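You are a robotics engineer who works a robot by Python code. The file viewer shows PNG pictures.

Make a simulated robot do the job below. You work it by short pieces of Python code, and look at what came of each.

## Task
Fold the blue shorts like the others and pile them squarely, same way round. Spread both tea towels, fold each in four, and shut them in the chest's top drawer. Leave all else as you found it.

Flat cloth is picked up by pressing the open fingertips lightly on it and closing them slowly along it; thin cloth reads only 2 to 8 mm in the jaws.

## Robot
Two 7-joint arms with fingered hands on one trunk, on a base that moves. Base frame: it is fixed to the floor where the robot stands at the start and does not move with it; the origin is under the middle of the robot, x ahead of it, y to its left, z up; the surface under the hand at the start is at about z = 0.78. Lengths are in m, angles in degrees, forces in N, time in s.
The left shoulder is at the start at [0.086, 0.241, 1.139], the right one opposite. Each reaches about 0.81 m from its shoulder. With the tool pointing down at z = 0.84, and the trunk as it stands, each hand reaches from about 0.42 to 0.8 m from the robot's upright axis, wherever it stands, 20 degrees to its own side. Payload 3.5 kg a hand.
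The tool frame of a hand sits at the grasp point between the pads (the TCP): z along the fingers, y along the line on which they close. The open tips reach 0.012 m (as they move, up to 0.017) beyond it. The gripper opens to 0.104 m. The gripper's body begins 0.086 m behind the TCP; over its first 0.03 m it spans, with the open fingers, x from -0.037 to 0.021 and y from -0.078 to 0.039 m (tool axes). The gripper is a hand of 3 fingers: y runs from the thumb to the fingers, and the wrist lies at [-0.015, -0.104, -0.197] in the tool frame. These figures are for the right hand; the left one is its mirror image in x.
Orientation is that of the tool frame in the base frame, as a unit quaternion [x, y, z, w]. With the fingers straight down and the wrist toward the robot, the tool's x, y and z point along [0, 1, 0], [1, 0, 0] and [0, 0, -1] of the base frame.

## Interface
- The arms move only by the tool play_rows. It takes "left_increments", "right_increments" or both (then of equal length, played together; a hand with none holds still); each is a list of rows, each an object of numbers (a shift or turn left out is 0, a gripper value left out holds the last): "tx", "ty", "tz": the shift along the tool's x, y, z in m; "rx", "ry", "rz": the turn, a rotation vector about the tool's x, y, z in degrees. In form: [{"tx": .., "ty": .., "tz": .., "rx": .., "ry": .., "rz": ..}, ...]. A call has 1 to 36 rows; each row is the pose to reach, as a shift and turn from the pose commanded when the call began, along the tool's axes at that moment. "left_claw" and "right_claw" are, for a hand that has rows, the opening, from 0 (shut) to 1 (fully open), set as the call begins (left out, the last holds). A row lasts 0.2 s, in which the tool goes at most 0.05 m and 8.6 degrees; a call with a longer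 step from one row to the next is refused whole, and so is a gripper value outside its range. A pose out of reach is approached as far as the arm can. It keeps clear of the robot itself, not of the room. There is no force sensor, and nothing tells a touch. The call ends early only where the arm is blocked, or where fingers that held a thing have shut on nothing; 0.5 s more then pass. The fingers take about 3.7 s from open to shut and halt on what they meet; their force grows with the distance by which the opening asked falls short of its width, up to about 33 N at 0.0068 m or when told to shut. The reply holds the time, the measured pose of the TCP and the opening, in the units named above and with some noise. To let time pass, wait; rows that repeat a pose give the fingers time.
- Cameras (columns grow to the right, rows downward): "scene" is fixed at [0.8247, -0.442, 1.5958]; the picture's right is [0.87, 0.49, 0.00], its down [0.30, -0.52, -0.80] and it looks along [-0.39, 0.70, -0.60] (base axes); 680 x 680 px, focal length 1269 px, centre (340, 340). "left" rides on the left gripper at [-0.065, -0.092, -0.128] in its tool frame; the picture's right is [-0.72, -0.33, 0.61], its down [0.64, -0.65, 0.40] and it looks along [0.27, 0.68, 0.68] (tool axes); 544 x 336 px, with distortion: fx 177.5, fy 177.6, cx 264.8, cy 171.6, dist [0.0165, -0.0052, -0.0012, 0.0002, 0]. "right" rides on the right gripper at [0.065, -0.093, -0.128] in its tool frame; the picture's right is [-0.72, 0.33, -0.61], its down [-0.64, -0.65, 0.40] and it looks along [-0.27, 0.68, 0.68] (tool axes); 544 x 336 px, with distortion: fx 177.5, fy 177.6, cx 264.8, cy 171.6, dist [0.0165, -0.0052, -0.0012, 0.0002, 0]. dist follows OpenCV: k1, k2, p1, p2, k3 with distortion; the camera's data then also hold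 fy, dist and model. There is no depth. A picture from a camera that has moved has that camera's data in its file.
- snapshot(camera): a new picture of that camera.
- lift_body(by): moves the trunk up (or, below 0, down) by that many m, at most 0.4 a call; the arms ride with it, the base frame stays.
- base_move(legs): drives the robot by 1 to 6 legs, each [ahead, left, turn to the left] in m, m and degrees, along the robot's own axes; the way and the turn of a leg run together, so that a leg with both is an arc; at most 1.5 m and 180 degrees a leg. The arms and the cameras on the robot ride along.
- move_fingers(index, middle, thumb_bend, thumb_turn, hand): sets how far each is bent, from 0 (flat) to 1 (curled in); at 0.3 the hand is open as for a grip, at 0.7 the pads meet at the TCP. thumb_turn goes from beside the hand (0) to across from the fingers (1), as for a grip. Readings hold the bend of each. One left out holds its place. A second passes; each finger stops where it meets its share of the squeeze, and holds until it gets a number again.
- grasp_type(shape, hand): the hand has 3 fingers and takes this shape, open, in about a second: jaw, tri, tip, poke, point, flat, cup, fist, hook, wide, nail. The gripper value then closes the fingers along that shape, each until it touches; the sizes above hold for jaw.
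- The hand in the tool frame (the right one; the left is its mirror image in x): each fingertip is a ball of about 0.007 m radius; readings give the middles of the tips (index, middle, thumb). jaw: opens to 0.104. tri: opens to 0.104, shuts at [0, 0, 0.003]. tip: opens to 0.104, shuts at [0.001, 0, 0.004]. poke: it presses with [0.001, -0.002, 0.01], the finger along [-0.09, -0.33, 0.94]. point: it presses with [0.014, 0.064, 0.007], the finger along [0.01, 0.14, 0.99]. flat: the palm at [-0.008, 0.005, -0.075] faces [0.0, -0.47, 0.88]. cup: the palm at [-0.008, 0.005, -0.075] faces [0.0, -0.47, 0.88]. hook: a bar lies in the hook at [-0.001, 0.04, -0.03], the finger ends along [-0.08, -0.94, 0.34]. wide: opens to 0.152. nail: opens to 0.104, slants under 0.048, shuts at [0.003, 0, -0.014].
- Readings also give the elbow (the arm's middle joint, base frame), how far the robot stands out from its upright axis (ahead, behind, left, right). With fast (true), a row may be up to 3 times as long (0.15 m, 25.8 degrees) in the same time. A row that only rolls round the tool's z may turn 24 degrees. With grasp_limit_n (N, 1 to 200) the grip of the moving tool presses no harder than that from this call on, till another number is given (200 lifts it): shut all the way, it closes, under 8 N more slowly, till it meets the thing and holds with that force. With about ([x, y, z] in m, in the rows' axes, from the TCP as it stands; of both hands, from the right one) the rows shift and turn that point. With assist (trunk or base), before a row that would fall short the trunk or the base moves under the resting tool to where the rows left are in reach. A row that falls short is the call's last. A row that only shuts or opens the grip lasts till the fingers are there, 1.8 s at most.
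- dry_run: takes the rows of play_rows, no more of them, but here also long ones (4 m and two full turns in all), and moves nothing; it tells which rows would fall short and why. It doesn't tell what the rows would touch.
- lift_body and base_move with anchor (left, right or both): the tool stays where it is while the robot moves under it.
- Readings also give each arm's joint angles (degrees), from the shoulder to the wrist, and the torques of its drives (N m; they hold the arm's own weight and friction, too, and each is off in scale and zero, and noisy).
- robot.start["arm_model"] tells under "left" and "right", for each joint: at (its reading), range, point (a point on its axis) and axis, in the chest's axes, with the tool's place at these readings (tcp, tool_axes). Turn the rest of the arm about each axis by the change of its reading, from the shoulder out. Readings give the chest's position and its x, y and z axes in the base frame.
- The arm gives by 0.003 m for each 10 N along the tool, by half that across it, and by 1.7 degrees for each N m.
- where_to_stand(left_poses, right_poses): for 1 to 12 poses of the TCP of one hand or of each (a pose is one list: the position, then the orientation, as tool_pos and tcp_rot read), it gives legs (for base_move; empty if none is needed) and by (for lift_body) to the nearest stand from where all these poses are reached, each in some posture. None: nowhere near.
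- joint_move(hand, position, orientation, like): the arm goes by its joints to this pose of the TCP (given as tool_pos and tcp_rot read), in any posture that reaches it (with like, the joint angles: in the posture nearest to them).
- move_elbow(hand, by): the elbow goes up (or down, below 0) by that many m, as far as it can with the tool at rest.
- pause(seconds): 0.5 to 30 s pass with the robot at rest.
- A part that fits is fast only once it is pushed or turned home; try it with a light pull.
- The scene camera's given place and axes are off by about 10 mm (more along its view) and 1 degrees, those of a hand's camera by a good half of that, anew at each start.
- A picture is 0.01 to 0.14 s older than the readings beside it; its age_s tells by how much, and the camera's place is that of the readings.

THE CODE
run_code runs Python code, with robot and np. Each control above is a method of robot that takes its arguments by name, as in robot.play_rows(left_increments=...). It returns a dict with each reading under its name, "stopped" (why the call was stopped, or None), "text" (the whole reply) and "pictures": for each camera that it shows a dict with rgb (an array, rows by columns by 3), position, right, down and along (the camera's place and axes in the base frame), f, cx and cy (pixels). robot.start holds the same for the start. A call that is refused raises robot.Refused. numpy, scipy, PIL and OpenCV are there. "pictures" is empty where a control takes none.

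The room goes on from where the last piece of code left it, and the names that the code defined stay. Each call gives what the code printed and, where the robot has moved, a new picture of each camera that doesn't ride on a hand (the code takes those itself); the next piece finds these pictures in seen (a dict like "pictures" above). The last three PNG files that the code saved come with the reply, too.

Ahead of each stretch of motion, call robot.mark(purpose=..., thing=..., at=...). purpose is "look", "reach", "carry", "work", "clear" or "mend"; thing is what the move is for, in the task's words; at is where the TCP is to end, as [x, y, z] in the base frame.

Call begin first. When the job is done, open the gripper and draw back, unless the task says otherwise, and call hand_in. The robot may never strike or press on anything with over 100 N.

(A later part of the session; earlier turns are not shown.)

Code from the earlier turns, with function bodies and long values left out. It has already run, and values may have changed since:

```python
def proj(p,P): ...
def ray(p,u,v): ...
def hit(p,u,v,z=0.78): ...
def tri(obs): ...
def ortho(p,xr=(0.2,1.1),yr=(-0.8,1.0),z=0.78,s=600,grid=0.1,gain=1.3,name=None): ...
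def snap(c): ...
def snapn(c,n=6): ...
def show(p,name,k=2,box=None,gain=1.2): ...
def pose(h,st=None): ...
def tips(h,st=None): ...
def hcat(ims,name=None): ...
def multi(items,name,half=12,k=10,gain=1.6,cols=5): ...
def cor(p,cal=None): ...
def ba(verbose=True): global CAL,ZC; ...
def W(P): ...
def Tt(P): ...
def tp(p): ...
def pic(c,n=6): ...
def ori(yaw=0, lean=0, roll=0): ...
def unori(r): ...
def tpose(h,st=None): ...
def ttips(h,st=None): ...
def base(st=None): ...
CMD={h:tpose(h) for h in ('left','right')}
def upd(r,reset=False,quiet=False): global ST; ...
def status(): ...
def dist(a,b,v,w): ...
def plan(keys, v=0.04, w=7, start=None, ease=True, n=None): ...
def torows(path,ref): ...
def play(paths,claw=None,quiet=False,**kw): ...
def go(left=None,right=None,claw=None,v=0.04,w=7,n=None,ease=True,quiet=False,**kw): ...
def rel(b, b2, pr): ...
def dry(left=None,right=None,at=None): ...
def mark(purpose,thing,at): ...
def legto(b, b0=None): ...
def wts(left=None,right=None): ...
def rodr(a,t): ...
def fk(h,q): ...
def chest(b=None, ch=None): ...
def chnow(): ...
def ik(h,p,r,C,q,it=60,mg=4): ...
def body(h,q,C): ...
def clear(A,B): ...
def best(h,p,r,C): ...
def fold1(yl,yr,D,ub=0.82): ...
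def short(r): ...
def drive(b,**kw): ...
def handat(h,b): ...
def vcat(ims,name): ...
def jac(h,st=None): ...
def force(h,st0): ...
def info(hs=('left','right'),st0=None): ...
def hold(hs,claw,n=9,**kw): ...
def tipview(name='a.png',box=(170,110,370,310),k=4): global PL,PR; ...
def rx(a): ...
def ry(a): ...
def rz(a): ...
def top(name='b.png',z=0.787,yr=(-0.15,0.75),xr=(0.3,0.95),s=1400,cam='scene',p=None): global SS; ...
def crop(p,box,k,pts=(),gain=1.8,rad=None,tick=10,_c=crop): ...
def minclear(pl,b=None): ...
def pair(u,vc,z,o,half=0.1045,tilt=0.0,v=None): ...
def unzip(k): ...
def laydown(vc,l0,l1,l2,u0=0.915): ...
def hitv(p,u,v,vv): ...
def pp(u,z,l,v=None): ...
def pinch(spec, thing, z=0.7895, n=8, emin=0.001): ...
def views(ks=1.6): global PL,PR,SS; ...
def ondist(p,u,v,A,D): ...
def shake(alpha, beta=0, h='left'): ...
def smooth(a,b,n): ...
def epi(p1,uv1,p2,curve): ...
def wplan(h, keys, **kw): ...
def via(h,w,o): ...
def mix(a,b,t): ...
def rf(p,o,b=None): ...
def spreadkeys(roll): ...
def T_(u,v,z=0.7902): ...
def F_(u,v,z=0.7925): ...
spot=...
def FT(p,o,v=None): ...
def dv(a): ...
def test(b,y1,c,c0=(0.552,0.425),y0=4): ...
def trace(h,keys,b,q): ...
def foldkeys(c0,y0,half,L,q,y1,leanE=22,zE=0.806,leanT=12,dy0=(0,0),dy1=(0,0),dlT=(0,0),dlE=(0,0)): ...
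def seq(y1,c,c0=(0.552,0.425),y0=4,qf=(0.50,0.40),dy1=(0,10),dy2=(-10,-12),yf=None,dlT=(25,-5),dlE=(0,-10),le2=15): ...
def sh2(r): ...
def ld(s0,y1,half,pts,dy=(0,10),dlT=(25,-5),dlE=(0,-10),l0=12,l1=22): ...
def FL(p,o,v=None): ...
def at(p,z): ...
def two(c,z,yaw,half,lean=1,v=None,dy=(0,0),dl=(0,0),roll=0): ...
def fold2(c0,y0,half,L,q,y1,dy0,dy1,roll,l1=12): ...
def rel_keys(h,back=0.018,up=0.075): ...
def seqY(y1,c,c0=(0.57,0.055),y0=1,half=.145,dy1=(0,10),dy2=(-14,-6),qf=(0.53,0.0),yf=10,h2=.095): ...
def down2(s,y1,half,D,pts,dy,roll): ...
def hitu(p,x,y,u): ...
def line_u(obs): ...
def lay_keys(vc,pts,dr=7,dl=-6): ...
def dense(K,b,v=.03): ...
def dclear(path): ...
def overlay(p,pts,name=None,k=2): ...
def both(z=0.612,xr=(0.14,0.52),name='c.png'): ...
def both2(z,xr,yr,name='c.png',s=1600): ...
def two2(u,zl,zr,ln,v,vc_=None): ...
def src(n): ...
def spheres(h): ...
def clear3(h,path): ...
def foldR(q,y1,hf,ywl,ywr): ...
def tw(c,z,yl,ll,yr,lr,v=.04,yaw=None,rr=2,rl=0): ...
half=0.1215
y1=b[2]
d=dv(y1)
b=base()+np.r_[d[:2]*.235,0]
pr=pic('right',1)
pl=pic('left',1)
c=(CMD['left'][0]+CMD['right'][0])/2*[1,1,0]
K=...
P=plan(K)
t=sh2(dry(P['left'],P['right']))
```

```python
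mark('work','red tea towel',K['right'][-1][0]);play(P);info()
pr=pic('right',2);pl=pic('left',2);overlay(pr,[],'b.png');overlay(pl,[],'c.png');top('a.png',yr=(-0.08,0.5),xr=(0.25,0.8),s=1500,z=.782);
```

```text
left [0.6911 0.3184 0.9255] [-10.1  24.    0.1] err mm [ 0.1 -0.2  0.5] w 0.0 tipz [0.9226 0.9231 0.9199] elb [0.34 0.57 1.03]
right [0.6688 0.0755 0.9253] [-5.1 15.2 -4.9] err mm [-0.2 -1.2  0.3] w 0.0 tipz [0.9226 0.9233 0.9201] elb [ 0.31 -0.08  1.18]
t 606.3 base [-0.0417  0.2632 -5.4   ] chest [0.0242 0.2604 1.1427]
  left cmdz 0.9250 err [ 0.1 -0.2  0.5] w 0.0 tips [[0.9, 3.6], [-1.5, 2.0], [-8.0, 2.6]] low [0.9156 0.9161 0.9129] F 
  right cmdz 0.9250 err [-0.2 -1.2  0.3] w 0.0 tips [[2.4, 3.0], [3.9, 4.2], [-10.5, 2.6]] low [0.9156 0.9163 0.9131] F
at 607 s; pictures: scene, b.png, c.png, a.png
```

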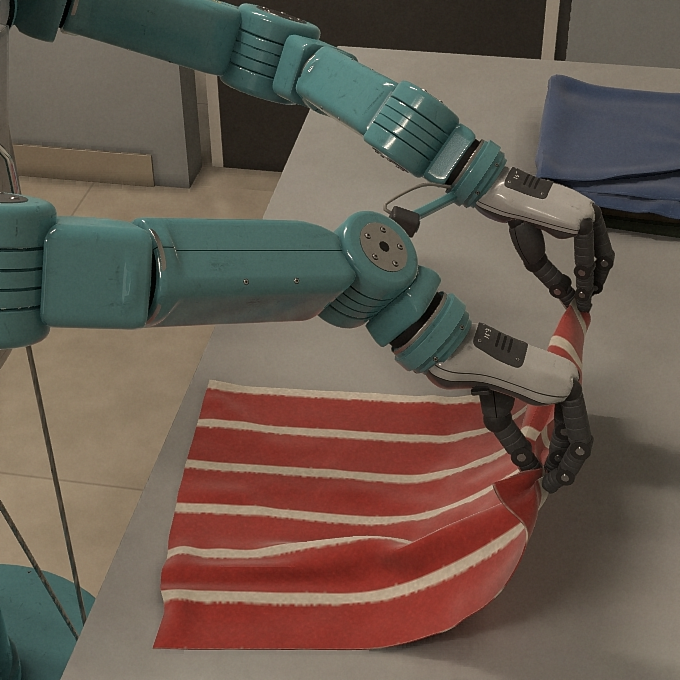

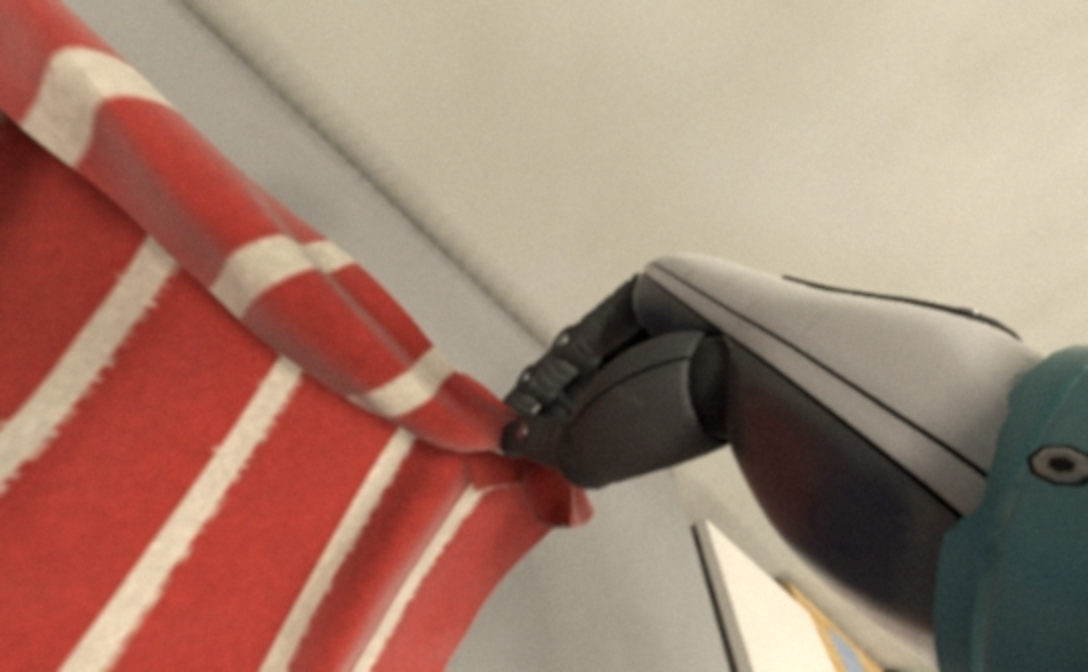

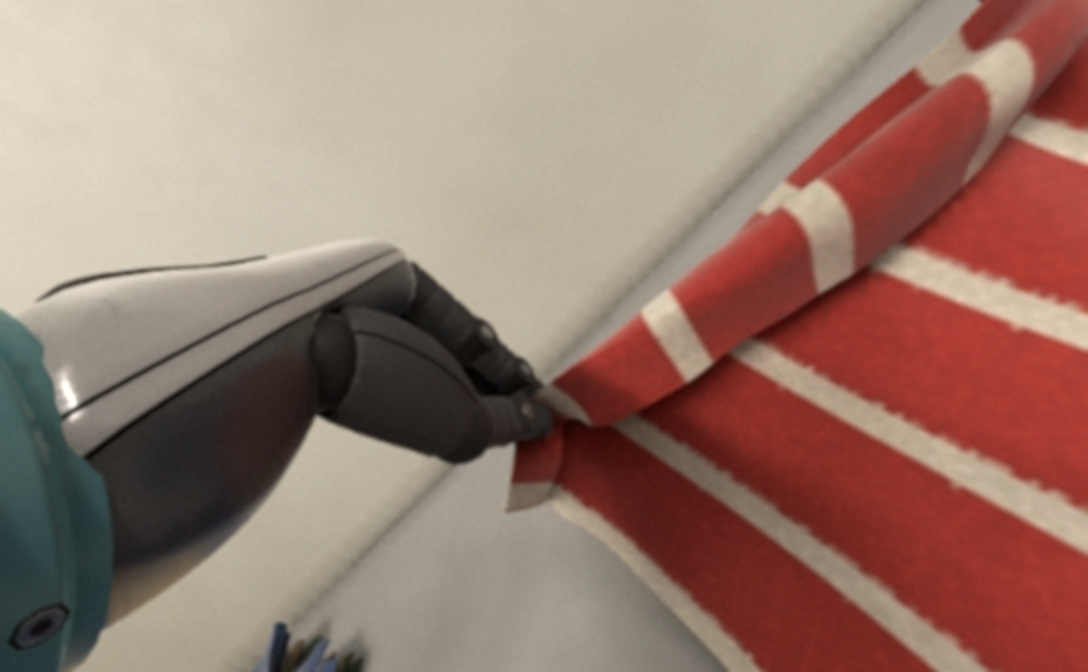

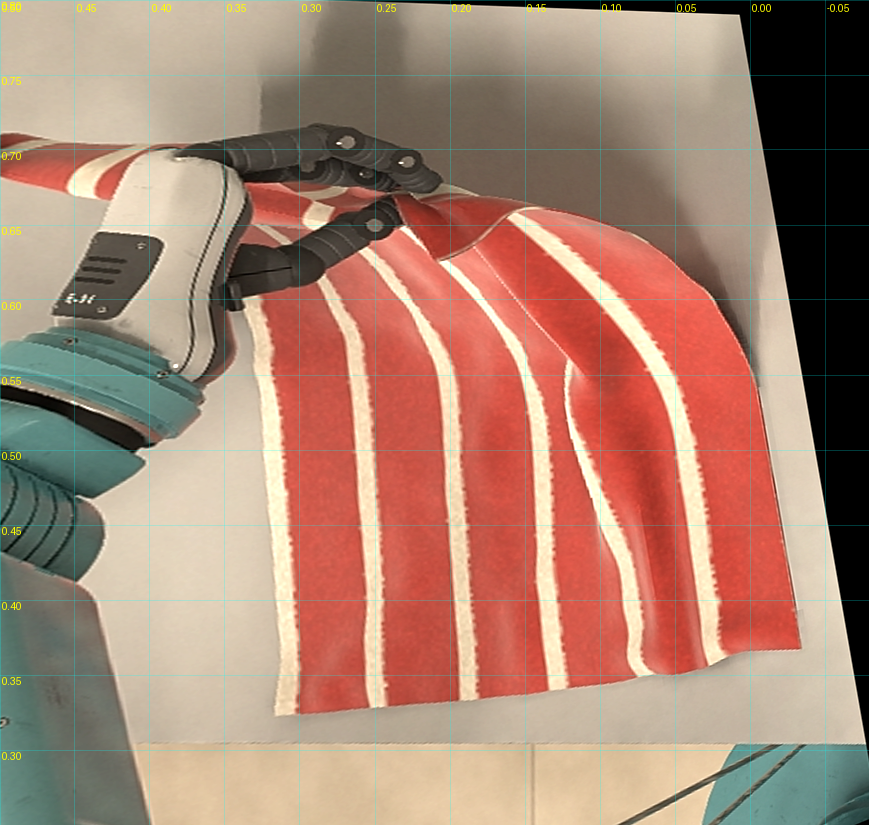

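```python
c=(CMD['left'][0]+CMD['right'][0])/2*[1,1,0]
for s in (0.07,0.05,0.03):
    K=unzip([tw(c+d*s*.6,0.88,y1-4,24,y1,16,rr=-3,v=.025),tw(c+d*s,0.825,y1-4,24,y1,18,rr=0,v=.025)])
    P=plan(K);t=sh2(dry(P['left'],P['right']));print(s,t)
    if t=='OK':break
gL=np.array([0.365,0.268,0]);gR=np.array([0.396,0.022,0])
print('pinch',sh2(dry([(gL+[0,0,.86],ori(7,0)),(gL+[0,0,.789],ori(7,0))],[(gR+[0,0,.86],ori(7,0)),(gR+[0,0,.789],ori(7,0))])))
for yy,M,b in [(-15,(0.54,0.14),(0.04,-0.2,45)),(-15,(0.54,0.17),(0.04,-0.18,50)),(-22,(0.54,0.14),(0.04,-0.17,42))]:
    Kk=unzip([two(M,z,yy+90,0.085,1,dy=(-6,3),roll=2) for z in (0.86,0.79,0.9,0.99)])
    pre={h:rel(base(),np.array(b),(np.array([0.5,0.2+(0.1 if h=='left' else -0.1),0.9]),ori(0,0))) for h in Kk}
    print(yy,b,sh2(dry([pre['left']]+Kk['left'],[pre['right']]+Kk['right'],at=np.array(b))))
```

```text
0.07 OK
pinch OK
-15 (0.04, -0.2, 45) OK
-15 (0.04, -0.18, 50) OK
-22 (0.04, -0.17, 42) OK
at 607 s; pictures: scene
```

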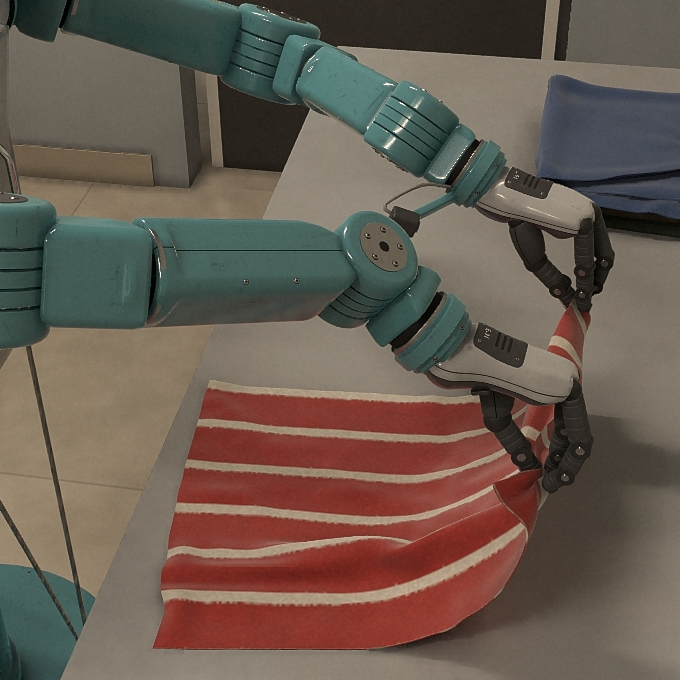

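```python
eL=np.array([0.772,0.315,0.822]);eR=np.array([0.728,0.076,0.822])
Lk=[((0.738,0.316,0.878),ori(-6,24),.025),(eL,ori(-4,20),.02)];Rk=[((0.705,0.076,0.878),ori(-2,15,-2),.025),(eR,ori(0,14,0),.02)]
P=plan({'left':Lk,'right':Rk});t=sh2(dry(P['left'],P['right']));print(t)
Lk2=[(eL+[0.004,0,.004],ori(-4,21),.0012),(eL+[-.002,0,.065],ori(-4,22),.025)];Rk2=[(eR+[0.004,0,.004],ori(0,15),.0012),(eR+[-.002,0,.065],ori(0,15),.025)]
P2=plan({'left':Lk2,'right':Rk2},ease=False,start={h:P[h][-1] for h in P});t2=sh2(dry(P['left']+P2['left'],P['right']+P2['right']));print(t2,len(P2['left']))
if t=='OK' and t2=='OK':
    mark('work','red tea towel',eR);play(P,quiet=True)
    mark('clear','red tea towel',Rk2[-1][0]);play(P2,claw={'left':.5,'right':.5});info()
    pr=pic('right',2);pl=pic('left',2);overlay(pr,[],'b.png');overlay(pl,[],'c.png')
```

```text
l row 8 (row 8: the arm is stretched; short by 0.006 m and 1.0 degrees
l row 8, 9, 10, 11, 12, 13, 14 (row 8: the arm is stretched; short by 0.006 m and 1.0 degrees 8
at 607 s; pictures: scene
```

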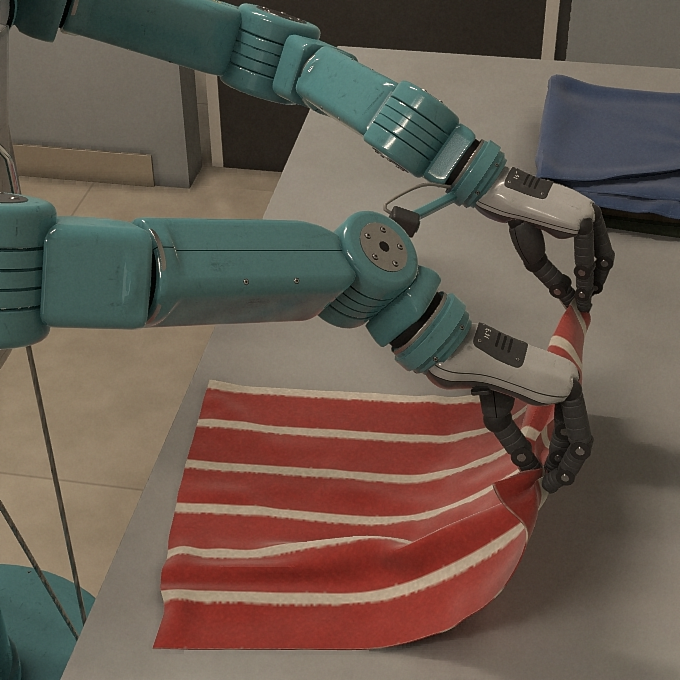

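```python
eL=np.array([0.762,0.315,0.822]);eR=np.array([0.724,0.076,0.822])
Lk=[((0.732,0.316,0.878),ori(-6,25),.025),(eL,ori(-4,24),.02)];Rk=[((0.703,0.076,0.878),ori(-2,15,-2),.025),(eR,ori(0,14,0),.02)]
P=plan({'left':Lk,'right':Rk});t=sh2(dry(P['left'],P['right']));print(t)
Lk2=[(eL+[0.004,0,.004],ori(-4,25),.0012),(eL+[-.002,0,.065],ori(-4,24),.025)];Rk2=[(eR+[0.004,0,.004],ori(0,15),.0012),(eR+[-.002,0,.065],ori(0,15),.025)]
P2=plan({'left':Lk2,'right':Rk2},ease=False,start={h:P[h][-1] for h in P});t2=sh2(dry(P['left']+P2['left'],P['right']+P2['right']));print(t2,len(P2['left']))
if t=='OK' and t2=='OK':
    mark('work','red tea towel',eR);play(P,quiet=True)
    mark('clear','red tea towel',Rk2[-1][0]);play(P2,claw={'left':.5,'right':.5});info()
    pr=pic('right',2);pl=pic('left',2);overlay(pr,[],'b.png');overlay(pl,[],'c.png')
```

```text
OK
OK 8
left [0.7603 0.3151 0.8872] [-3.8 24.3  0. ] err mm [0.3 0.1 0.2] w 0.052 tipz [0.8971 0.8965 0.8707] elb [0.35 0.5  1.04]
right [0.7212 0.0755 0.8871] [-0.3 14.7  0. ] err mm [-0.8 -0.5  0.1] w 0.0517 tipz [0.8911 0.8921 0.8754] elb [ 0.32 -0.04  1.13]
t 610.7 base [-0.0417  0.2632 -5.4   ] chest [0.0243 0.2604 1.1426]
  left cmdz 0.8870 err [0.3 0.1 0.2] w 0.052 tips [[33.0, 4.0], [33.0, 4.7], [-33.8, 2.8]] low [0.8901 0.8895 0.8637] F 
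  right cmdz 0.8870 err [-0.8 -0.5  0.1] w 0.0517 tips [[33.0, 4.5], [32.7, 3.4], [-35.2, 2.8]] low [0.8841 0.8851 0.8684] F
at 611 s; pictures: scene, b.png, c.png
```

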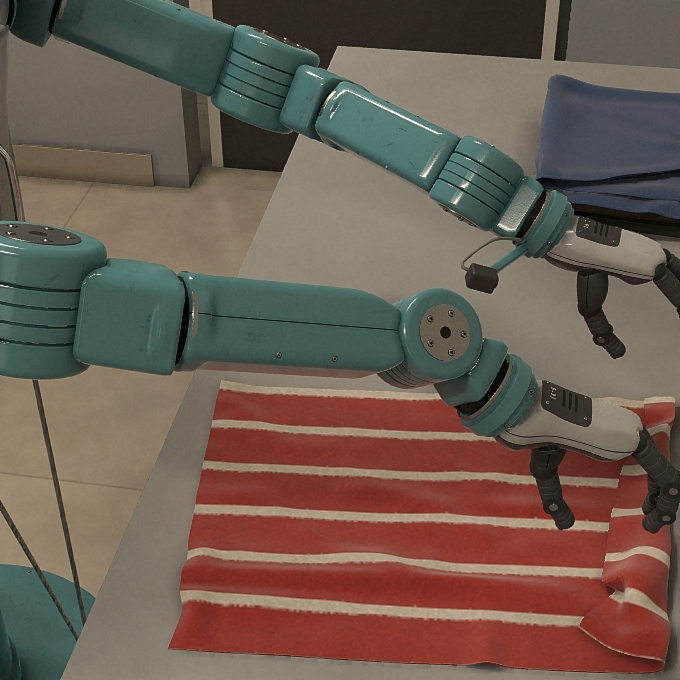

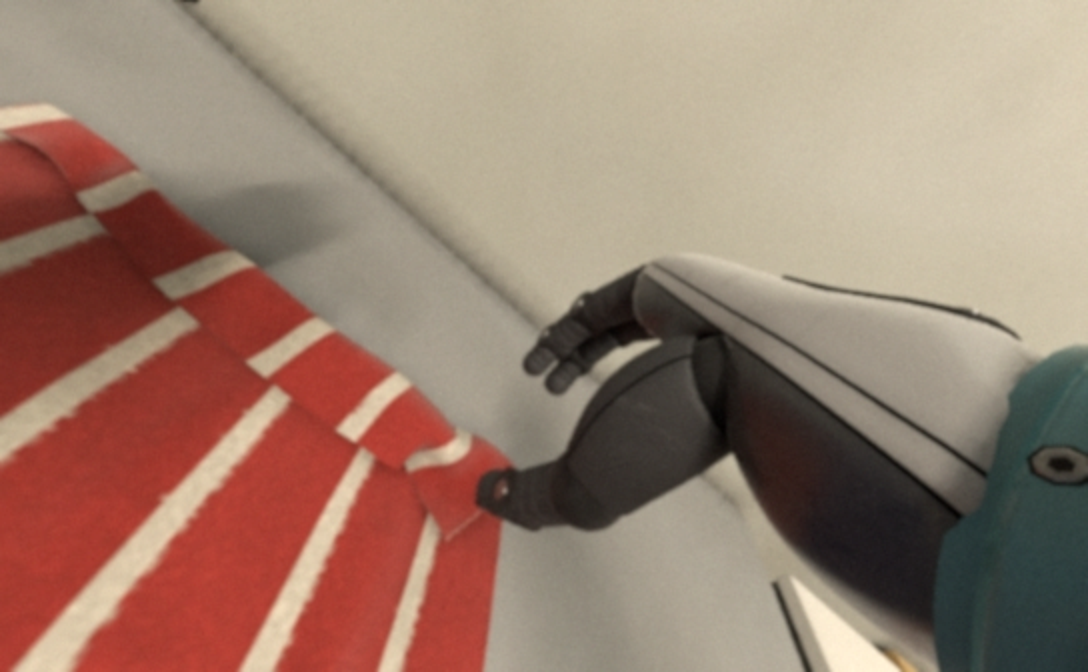

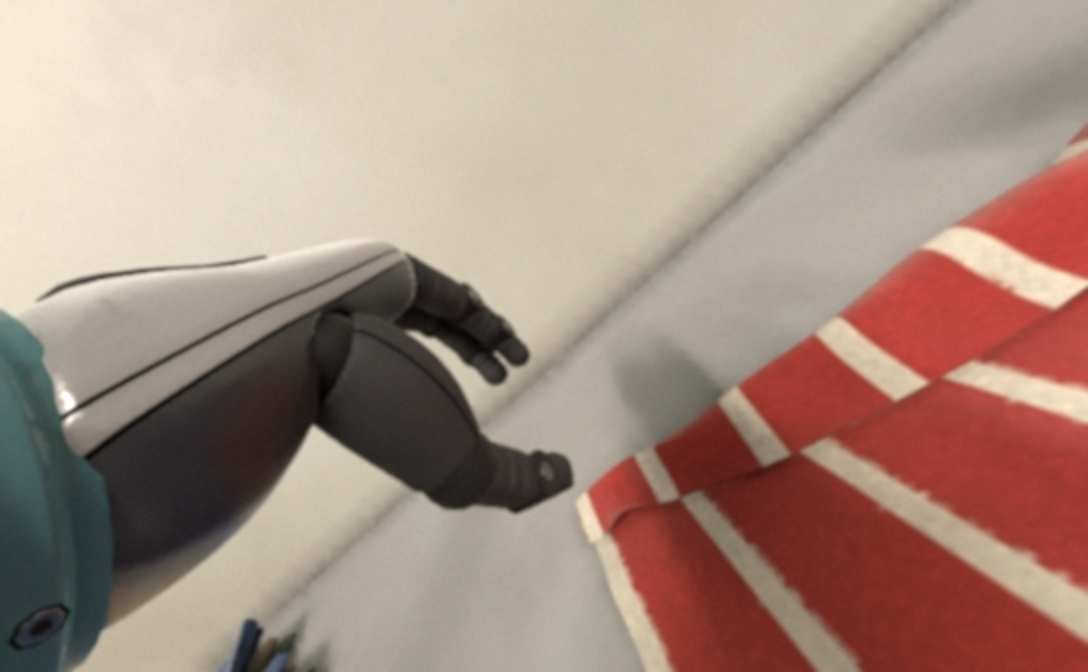

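```python
S=pic('scene',6);S_=tp(S)
top('a.png',p=S,yr=(-0.08,0.40),xr=(0.28,0.8),s=1700,z=.782)
for n_,(x,y) in dict(C1=(220,380),C4=(168,649),s5=(212,424),s4=(203,467),s3=(195,509),s2=(188,553),s1=(181,597)).items():print(n_,hit(S_,x,y,.782)[:2].round(4))
```

```text
C1 [0.3346 0.3176]
C4 [ 0.3807 -0.0327]
s5 [0.3443 0.2478]
s4 [0.3519 0.185 ]
s3 [0.3594 0.1285]
s2 [0.368  0.0738]
s1 [0.3759 0.0232]
at 611 s; pictures: a.png
```

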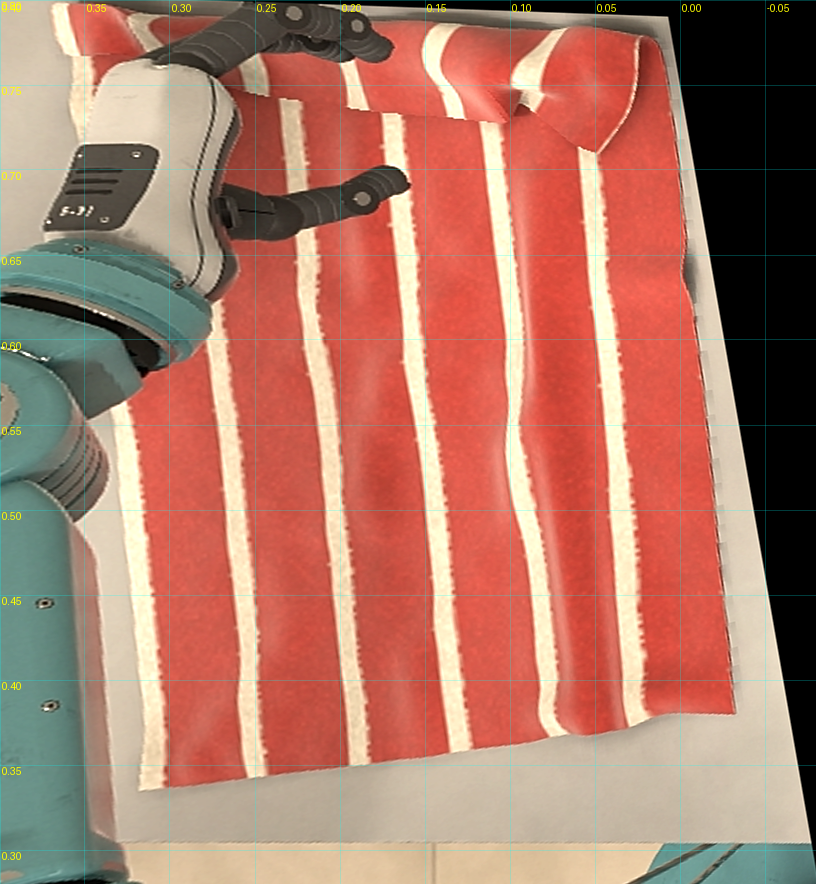

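```python
gL=np.array([0.371,0.294,0]);gR=np.array([0.4097,-0.0006,0]);oL=ori(4,0.3,0);oR=ori(7,0.3,0)
Lk=[((0.55,0.305,0.895),ori(0,10)),(gL+[.03,0,.85],ori(3,2)),(gL+[0,0,.812],oL,.025)];Rk=[((0.56,0.035,0.895),ori(3,7)),(gR+[.03,.004,.85],ori(6,2)),(gR+[0,0,.812],oR,.025)]
P=plan({'left':Lk,'right':Rk},v=.045);t=sh2(dry(P['left']+[(gL+[0,0,.789],oL)],P['right']+[(gR+[0,0,.789],oR)]));print(len(P['left']),minclear(P),t)
if t=='OK':
    mark('reach','red tea towel',gR+[0,0,.789]);play(P,claw={'left':.42,'right':.42})
    pr=pic('right',3);pl=pic('left',3);hcat([spot(pl,'left',z=.782,r=.075),spot(pr,'right',z=.782,r=.075)],'a.png');overlay(pr,[],'b.png')
```

```text
12 0.074 OK
left [0.3716 0.2938 0.8117] [ 4.1  0.6 -0. ] err mm [ 0.6 -0.2 -0.3] w 0.0415 tipz [0.8082 0.8084 0.8077] elb [0.28 0.57 0.94]
right [ 0.4087 -0.0008  0.8118] [ 6.9  0.6 -0.1] err mm [-1.  -0.2 -0.2] w 0.0423 tipz [0.8076 0.8084 0.8083] elb [ 0.17 -0.24  1.13]
t 613.5 base [-0.0417  0.2633 -5.4   ] chest [0.0239 0.2605 1.1434]
at 613 s; pictures: scene, a.png, b.png
```

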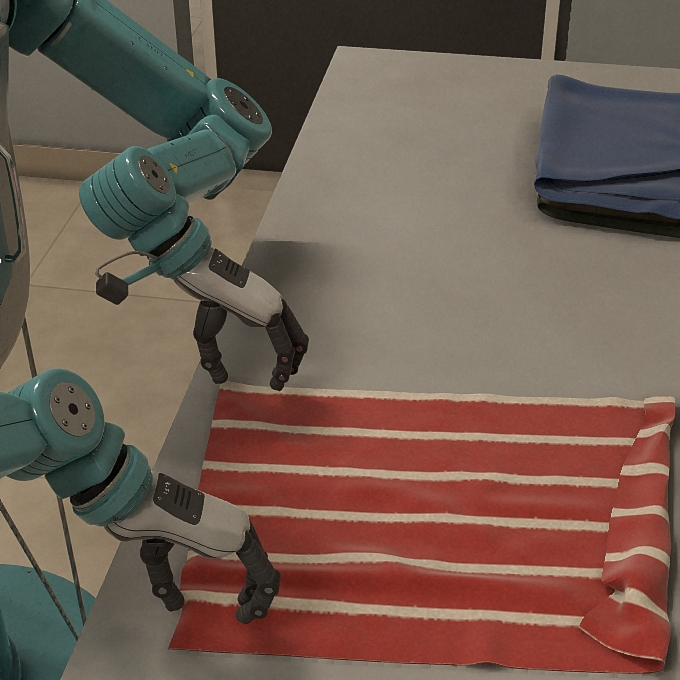

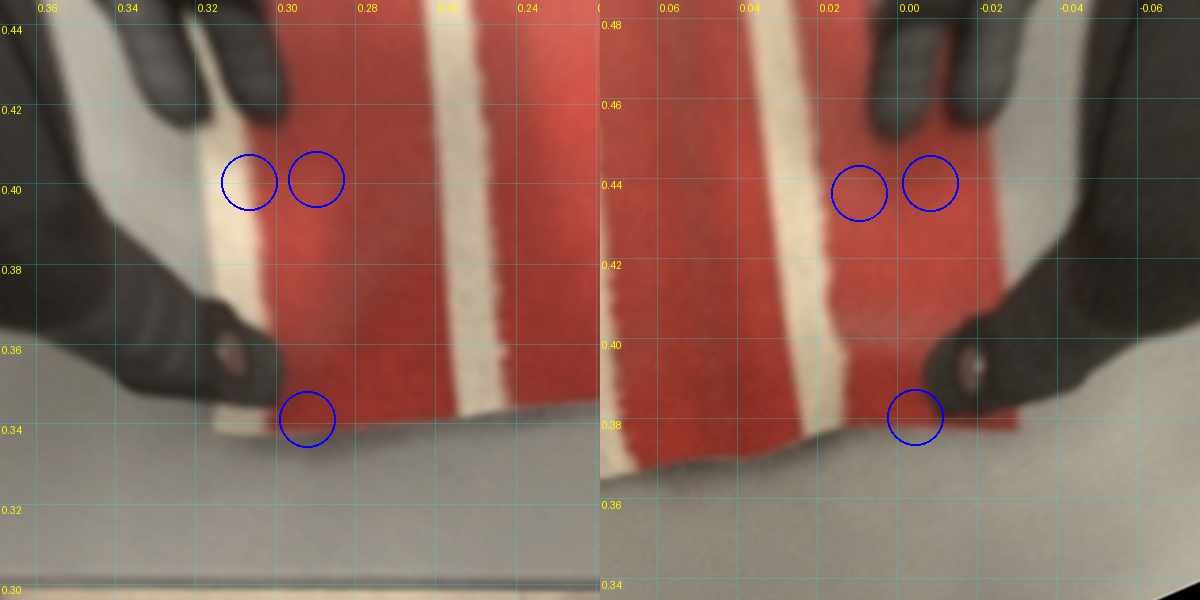

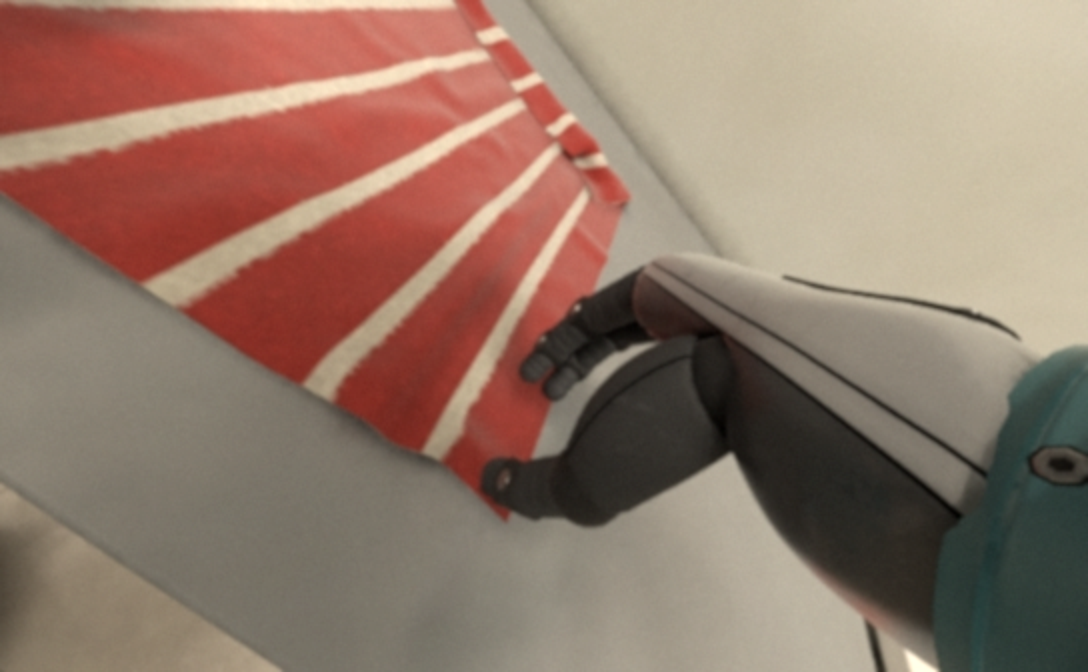

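```python
gL=np.array([0.3725,0.289,0]);gR=np.array([0.4105,0.0015,0])
ok=pinch({'left':(gL,oL),'right':(gR,oR)},'red tea towel',z=0.7899,n=9,emin=0.0004);print(ok)
if ok:
    mark('work','red tea towel',gR+[0.01,0,.87])
    go([(gL+[0,0,.81],oL,.01),(gL+[0.018,.002,.87],ori(3,1),.025)],[(gR+[0,0,.81],oR,.01),(gR+[0.012,0.001,.87],ori(6,1),.025)]);info()
pr=pic('right',2);pl=pic('left',2);overlay(pl,[],'c.png');overlay(pr,[],'b.png');crop(pic('scene',2),(100,280,400,680),2,gain=1.8,tick=20).save('a.png')
```

```text
left cmdz 0.7899 err [ 0.8 -0.2  2.4] w 0.0425 tips [[29.2, 3.8], [29.6, 3.6], [-30.2, 2.5]] low [0.7818 0.782  0.7825] F 
  right cmdz 0.7899 err [0.1 0.4 2.3] w 0.043 tips [[27.9, 3.8], [28.4, 4.4], [-30.5, 3.4]] low [0.7816 0.7811 0.7815] F 
  left cmdz 0.7899 err [ 0.6 -0.4  2.5] w 0.0 tips [[2.2, 4.1], [5.0, 3.2], [-9.9, 3.8]] low [0.7813 0.7823 0.7815] F 
  right cmdz 0.7899 err [-0.2  0.4  3.1] w 0.0 tips [[-2.9, 1.6], [2.0, 4.7], [-1.5, 1.9]] low [0.7844 0.7814 0.7841] F 
True
left [0.3906 0.2911 0.8698] [ 2.9  1.3 -0.1] err mm [ 0.1  0.1 -0.2] w 0.0 tipz [0.8658 0.8653 0.8648] elb [0.32 0.57 0.98]
right [0.4217 0.0023 0.8704] [ 5.9  0.9 -0.1] err mm [-0.8 -0.2  0.4] w 0.0 tipz [0.8666 0.8663 0.8696] elb [ 0.17 -0.24  1.15]
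t 621.4 base [-0.0417  0.2632 -5.4   ] chest [0.0244 0.2605 1.1423]
  left cmdz 0.8700 err [ 0.1  0.1 -0.2] w 0.0 tips [[2.2, 4.1], [3.7, 4.6], [-7.9, 4.8]] low [0.8588 0.8583 0.8578] F 
  right cmdz 0.8700 err [-0.8 -0.2  0.4] w 0.0 tips [[2.9, 3.8], [4.5, 4.2], [-2.5, 0.8]] low [0.8596 0.8593 0.8626] F
at 621 s; pictures: scene, c.png, b.png, a.png
```

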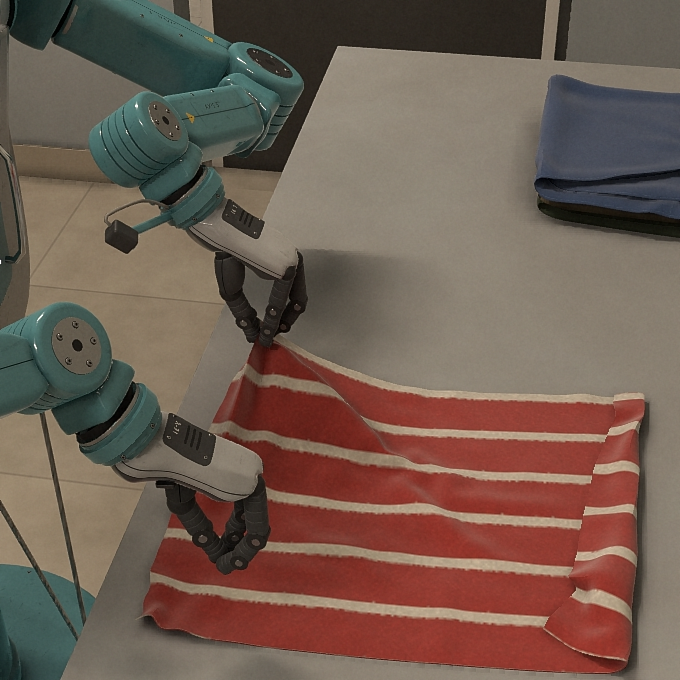

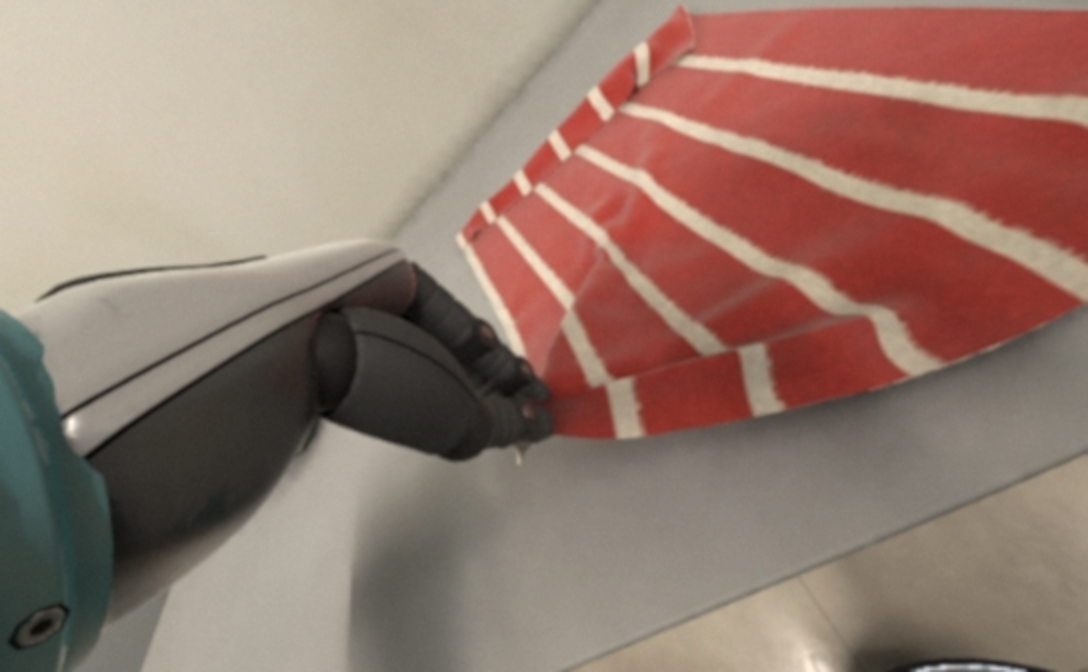

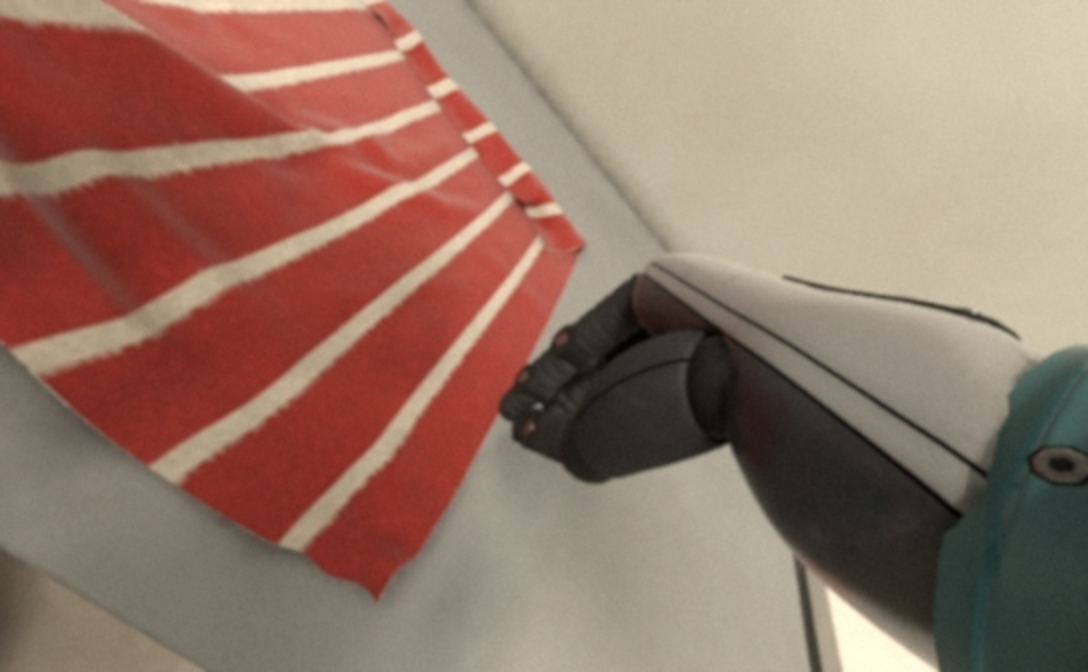

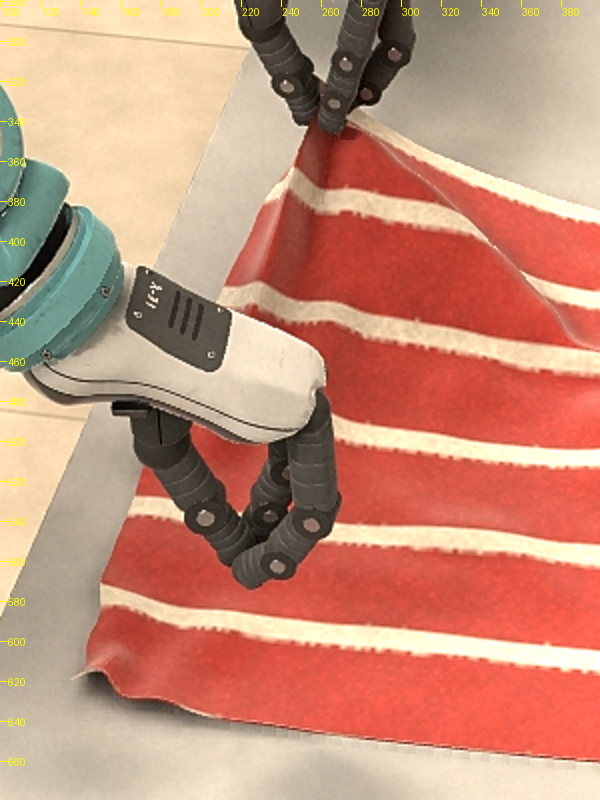

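```python
S=pic('scene',4);pr=pic('right',4)
hcat([top(None,p=p,yr=(-0.06,0.12),xr=(0.3,0.48),s=3500,z=.782) for p in (S,pr)],'a.png')
```

```text
at 621 s; pictures: a.png
```

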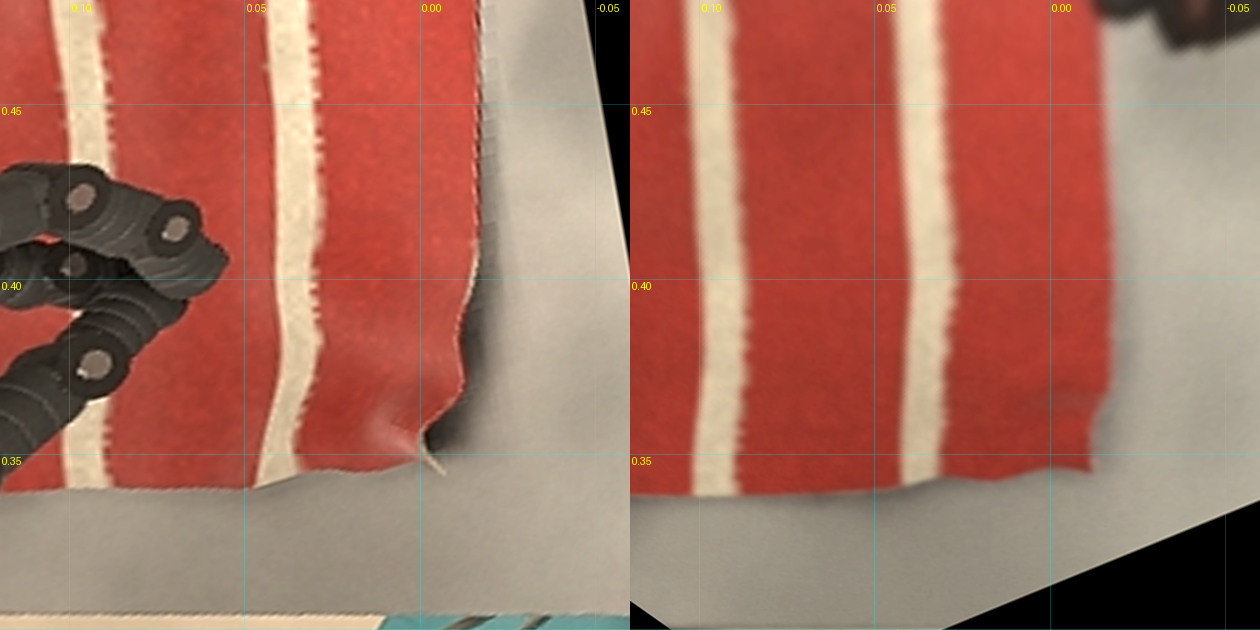

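```python
gR=np.array([0.3765,0.021,0]);oR=ori(1,2,0)
Rk=[(gR+[.012,-.005,.838],ori(2,2)),(gR+[0,0,.808],oR,.012)]
P=plan({'right':Rk},v=.012);t=sh2(dry(None,P['right']+[(gR+[0,0,.789],oR)]));print(len(P['right']),t)
if t=='OK':
    mark('mend','red tea towel',gR+[0,0,.789]);play(P,claw={'right':.44},quiet=True);info(['right'])
    ok=pinch({'right':(gR,oR)},'red tea towel',z=0.7893,n=9,emin=0.0004);print(ok)
    pr=pic('right',2);overlay(pr,[],'b.png');crop(pic('scene',2),(80,480,330,680),4,gain=1.8,tick=20).save('a.png')
```

```text
9 OK
  right cmdz 0.8080 err [-0.8 -0.5  0.2] w 0.0467 tips [[28.6, 2.8], [30.8, 4.3], [-31.1, 2.7]] low [0.7994 0.798  0.7974] F 
  right cmdz 0.7893 err [-0.4  1.   3.4] w 0.047 tips [[28.6, 2.8], [30.8, 4.3], [-32.4, 3.1]] low [0.7839 0.7824 0.7815] F 
  right cmdz 0.7893 err [-0.7  1.4  3.5] w 0.0 tips [[0.2, 2.9], [0.6, 4.5], [-12.5, 3.4]] low [0.7829 0.7813 0.7819] F 
True
at 629 s; pictures: scene, b.png, a.png
```

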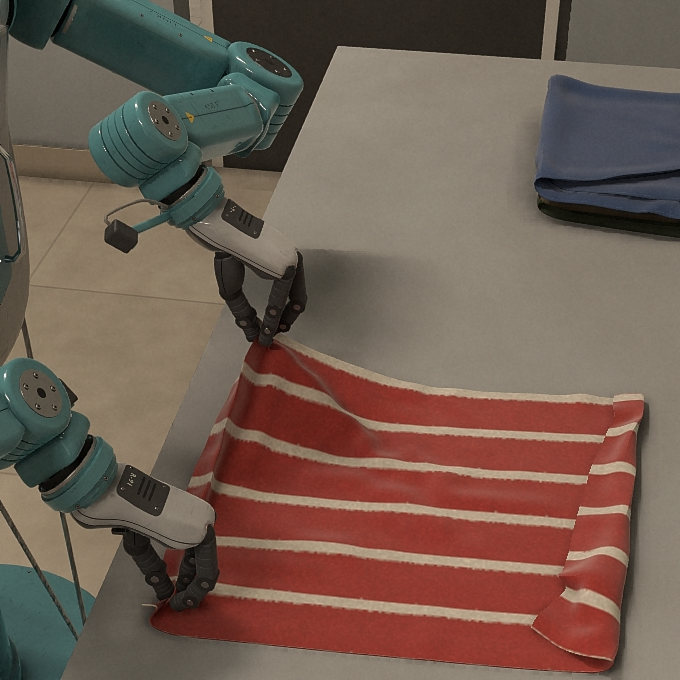

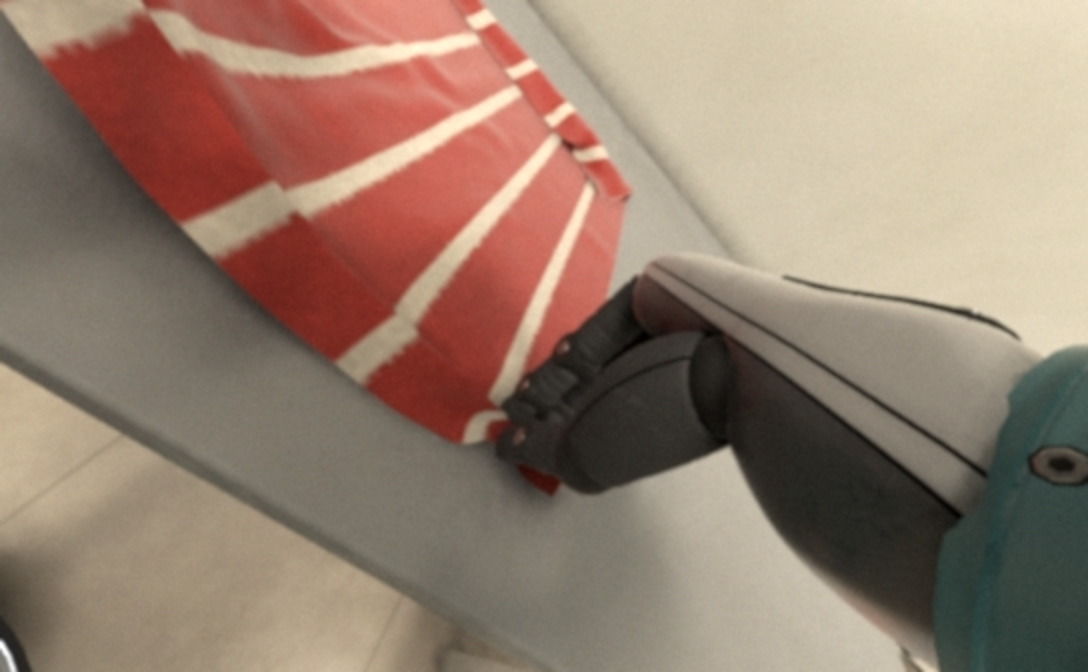

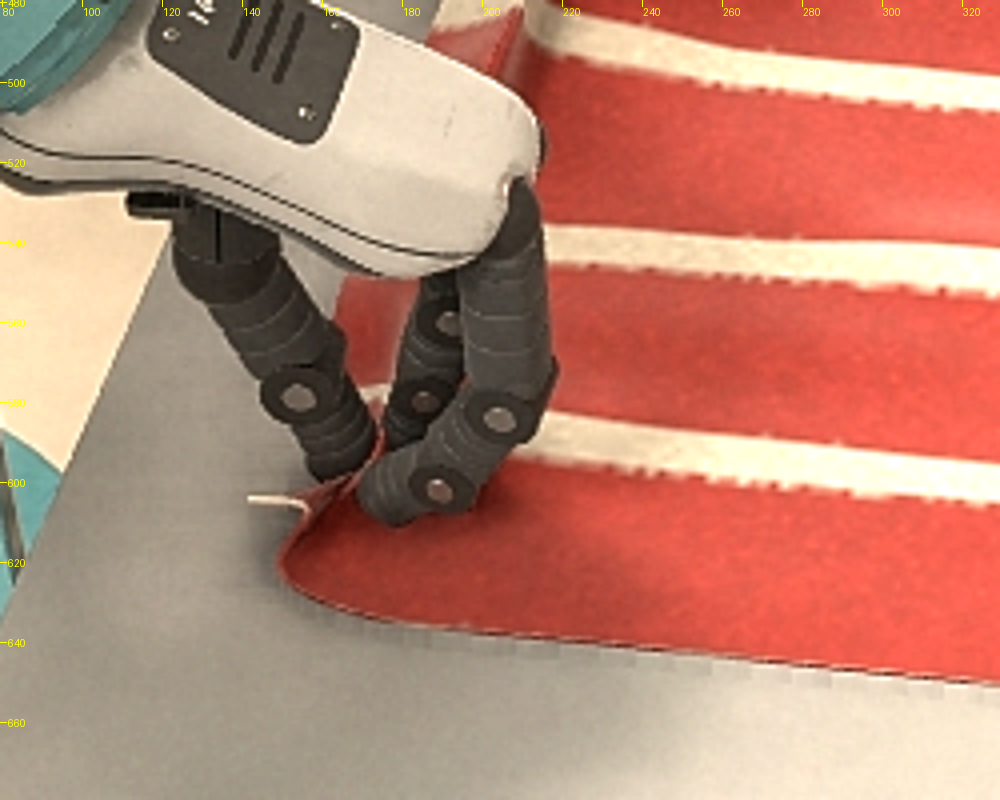

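```python
half=0.139;y1=-15;d=dv(y1);nn=dv(y1+90);q=np.array([0.43,0.185,0])
def tw(c,z,yl,ll,yr,lr,v=.04,yaw=None,rr=0,rl=0,dz=0,ds=0):
    yy=y1 if yaw is None else yaw;n_=dv(yy+90);c=np.array([c[0],c[1],z]);e=np.array([0,0,dz])+dv(yy)*ds
    return ((c+n_*half,ori(yl,ll,rl),v),(c-n_*half+e,ori(yr,lr,rr),v))
Lk=[(CMD['left'][0]+[0,0,.001],CMD['left'][1],.015)];Rk=[(gR+[.005,-.001,.835],oR,.015)]
K=unzip([tw((0.42,0.157),0.93,-4,4,-2,3,yaw=-3,dz=.005,v=.03),tw((0.445,0.17),1.10,-14,16,-9,6,yaw=-9,dz=.015),tw(q+d*.0,1.275,-24,30,-15,8,dz=.02,rr=-4)])
K={'left':Lk+K['left'],'right':Rk+K['right']}
P=plan(K);t=sh2(dry(P['left'],P['right']));print(len(P['left']),minclear(P),t,max(np.linalg.norm(a[0]-b[0]) for a,b in zip(P['left'],P['right'])))
if t=='OK':
    mark('work','red tea towel',K['left'][-1][0])
    n0=6;play({h:P[h][:n0] for h in P});info();pr=pic('right',1);overlay(pr,[],'b.png')
```

```text
18 0.092 OK 0.2811128763439897
left [0.4073 0.2929 0.8939] [0.  1.9 0.1] err mm [ 0.  -0.1 -0.6] w 0.0 tipz [0.8899 0.8894 0.8903] elb [0.34 0.58 1.04]
right [0.3978 0.0187 0.8849] [-0.5  2.3  0.2] err mm [-1.1 -0.   0.2] w 0.0 tipz [0.882  0.8804 0.881 ] elb [ 0.17 -0.24  1.15]
t 630.7 base [-0.0417  0.2632 -5.4   ] chest [0.0243 0.2605 1.1424]
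  left cmdz 0.8945 err [ 0.  -0.1 -0.6] w 0.0 tips [[2.3, 4.1], [3.7, 4.6], [-9.4, 3.3]] low [0.8829 0.8824 0.8833] F 
  right cmdz 0.8847 err [-1.1 -0.   0.2] w 0.0 tips [[0.2, 2.9], [0.6, 4.5], [-12.5, 3.4]] low [0.875  0.8734 0.874 ] F
at 631 s; pictures: scene, b.png
```

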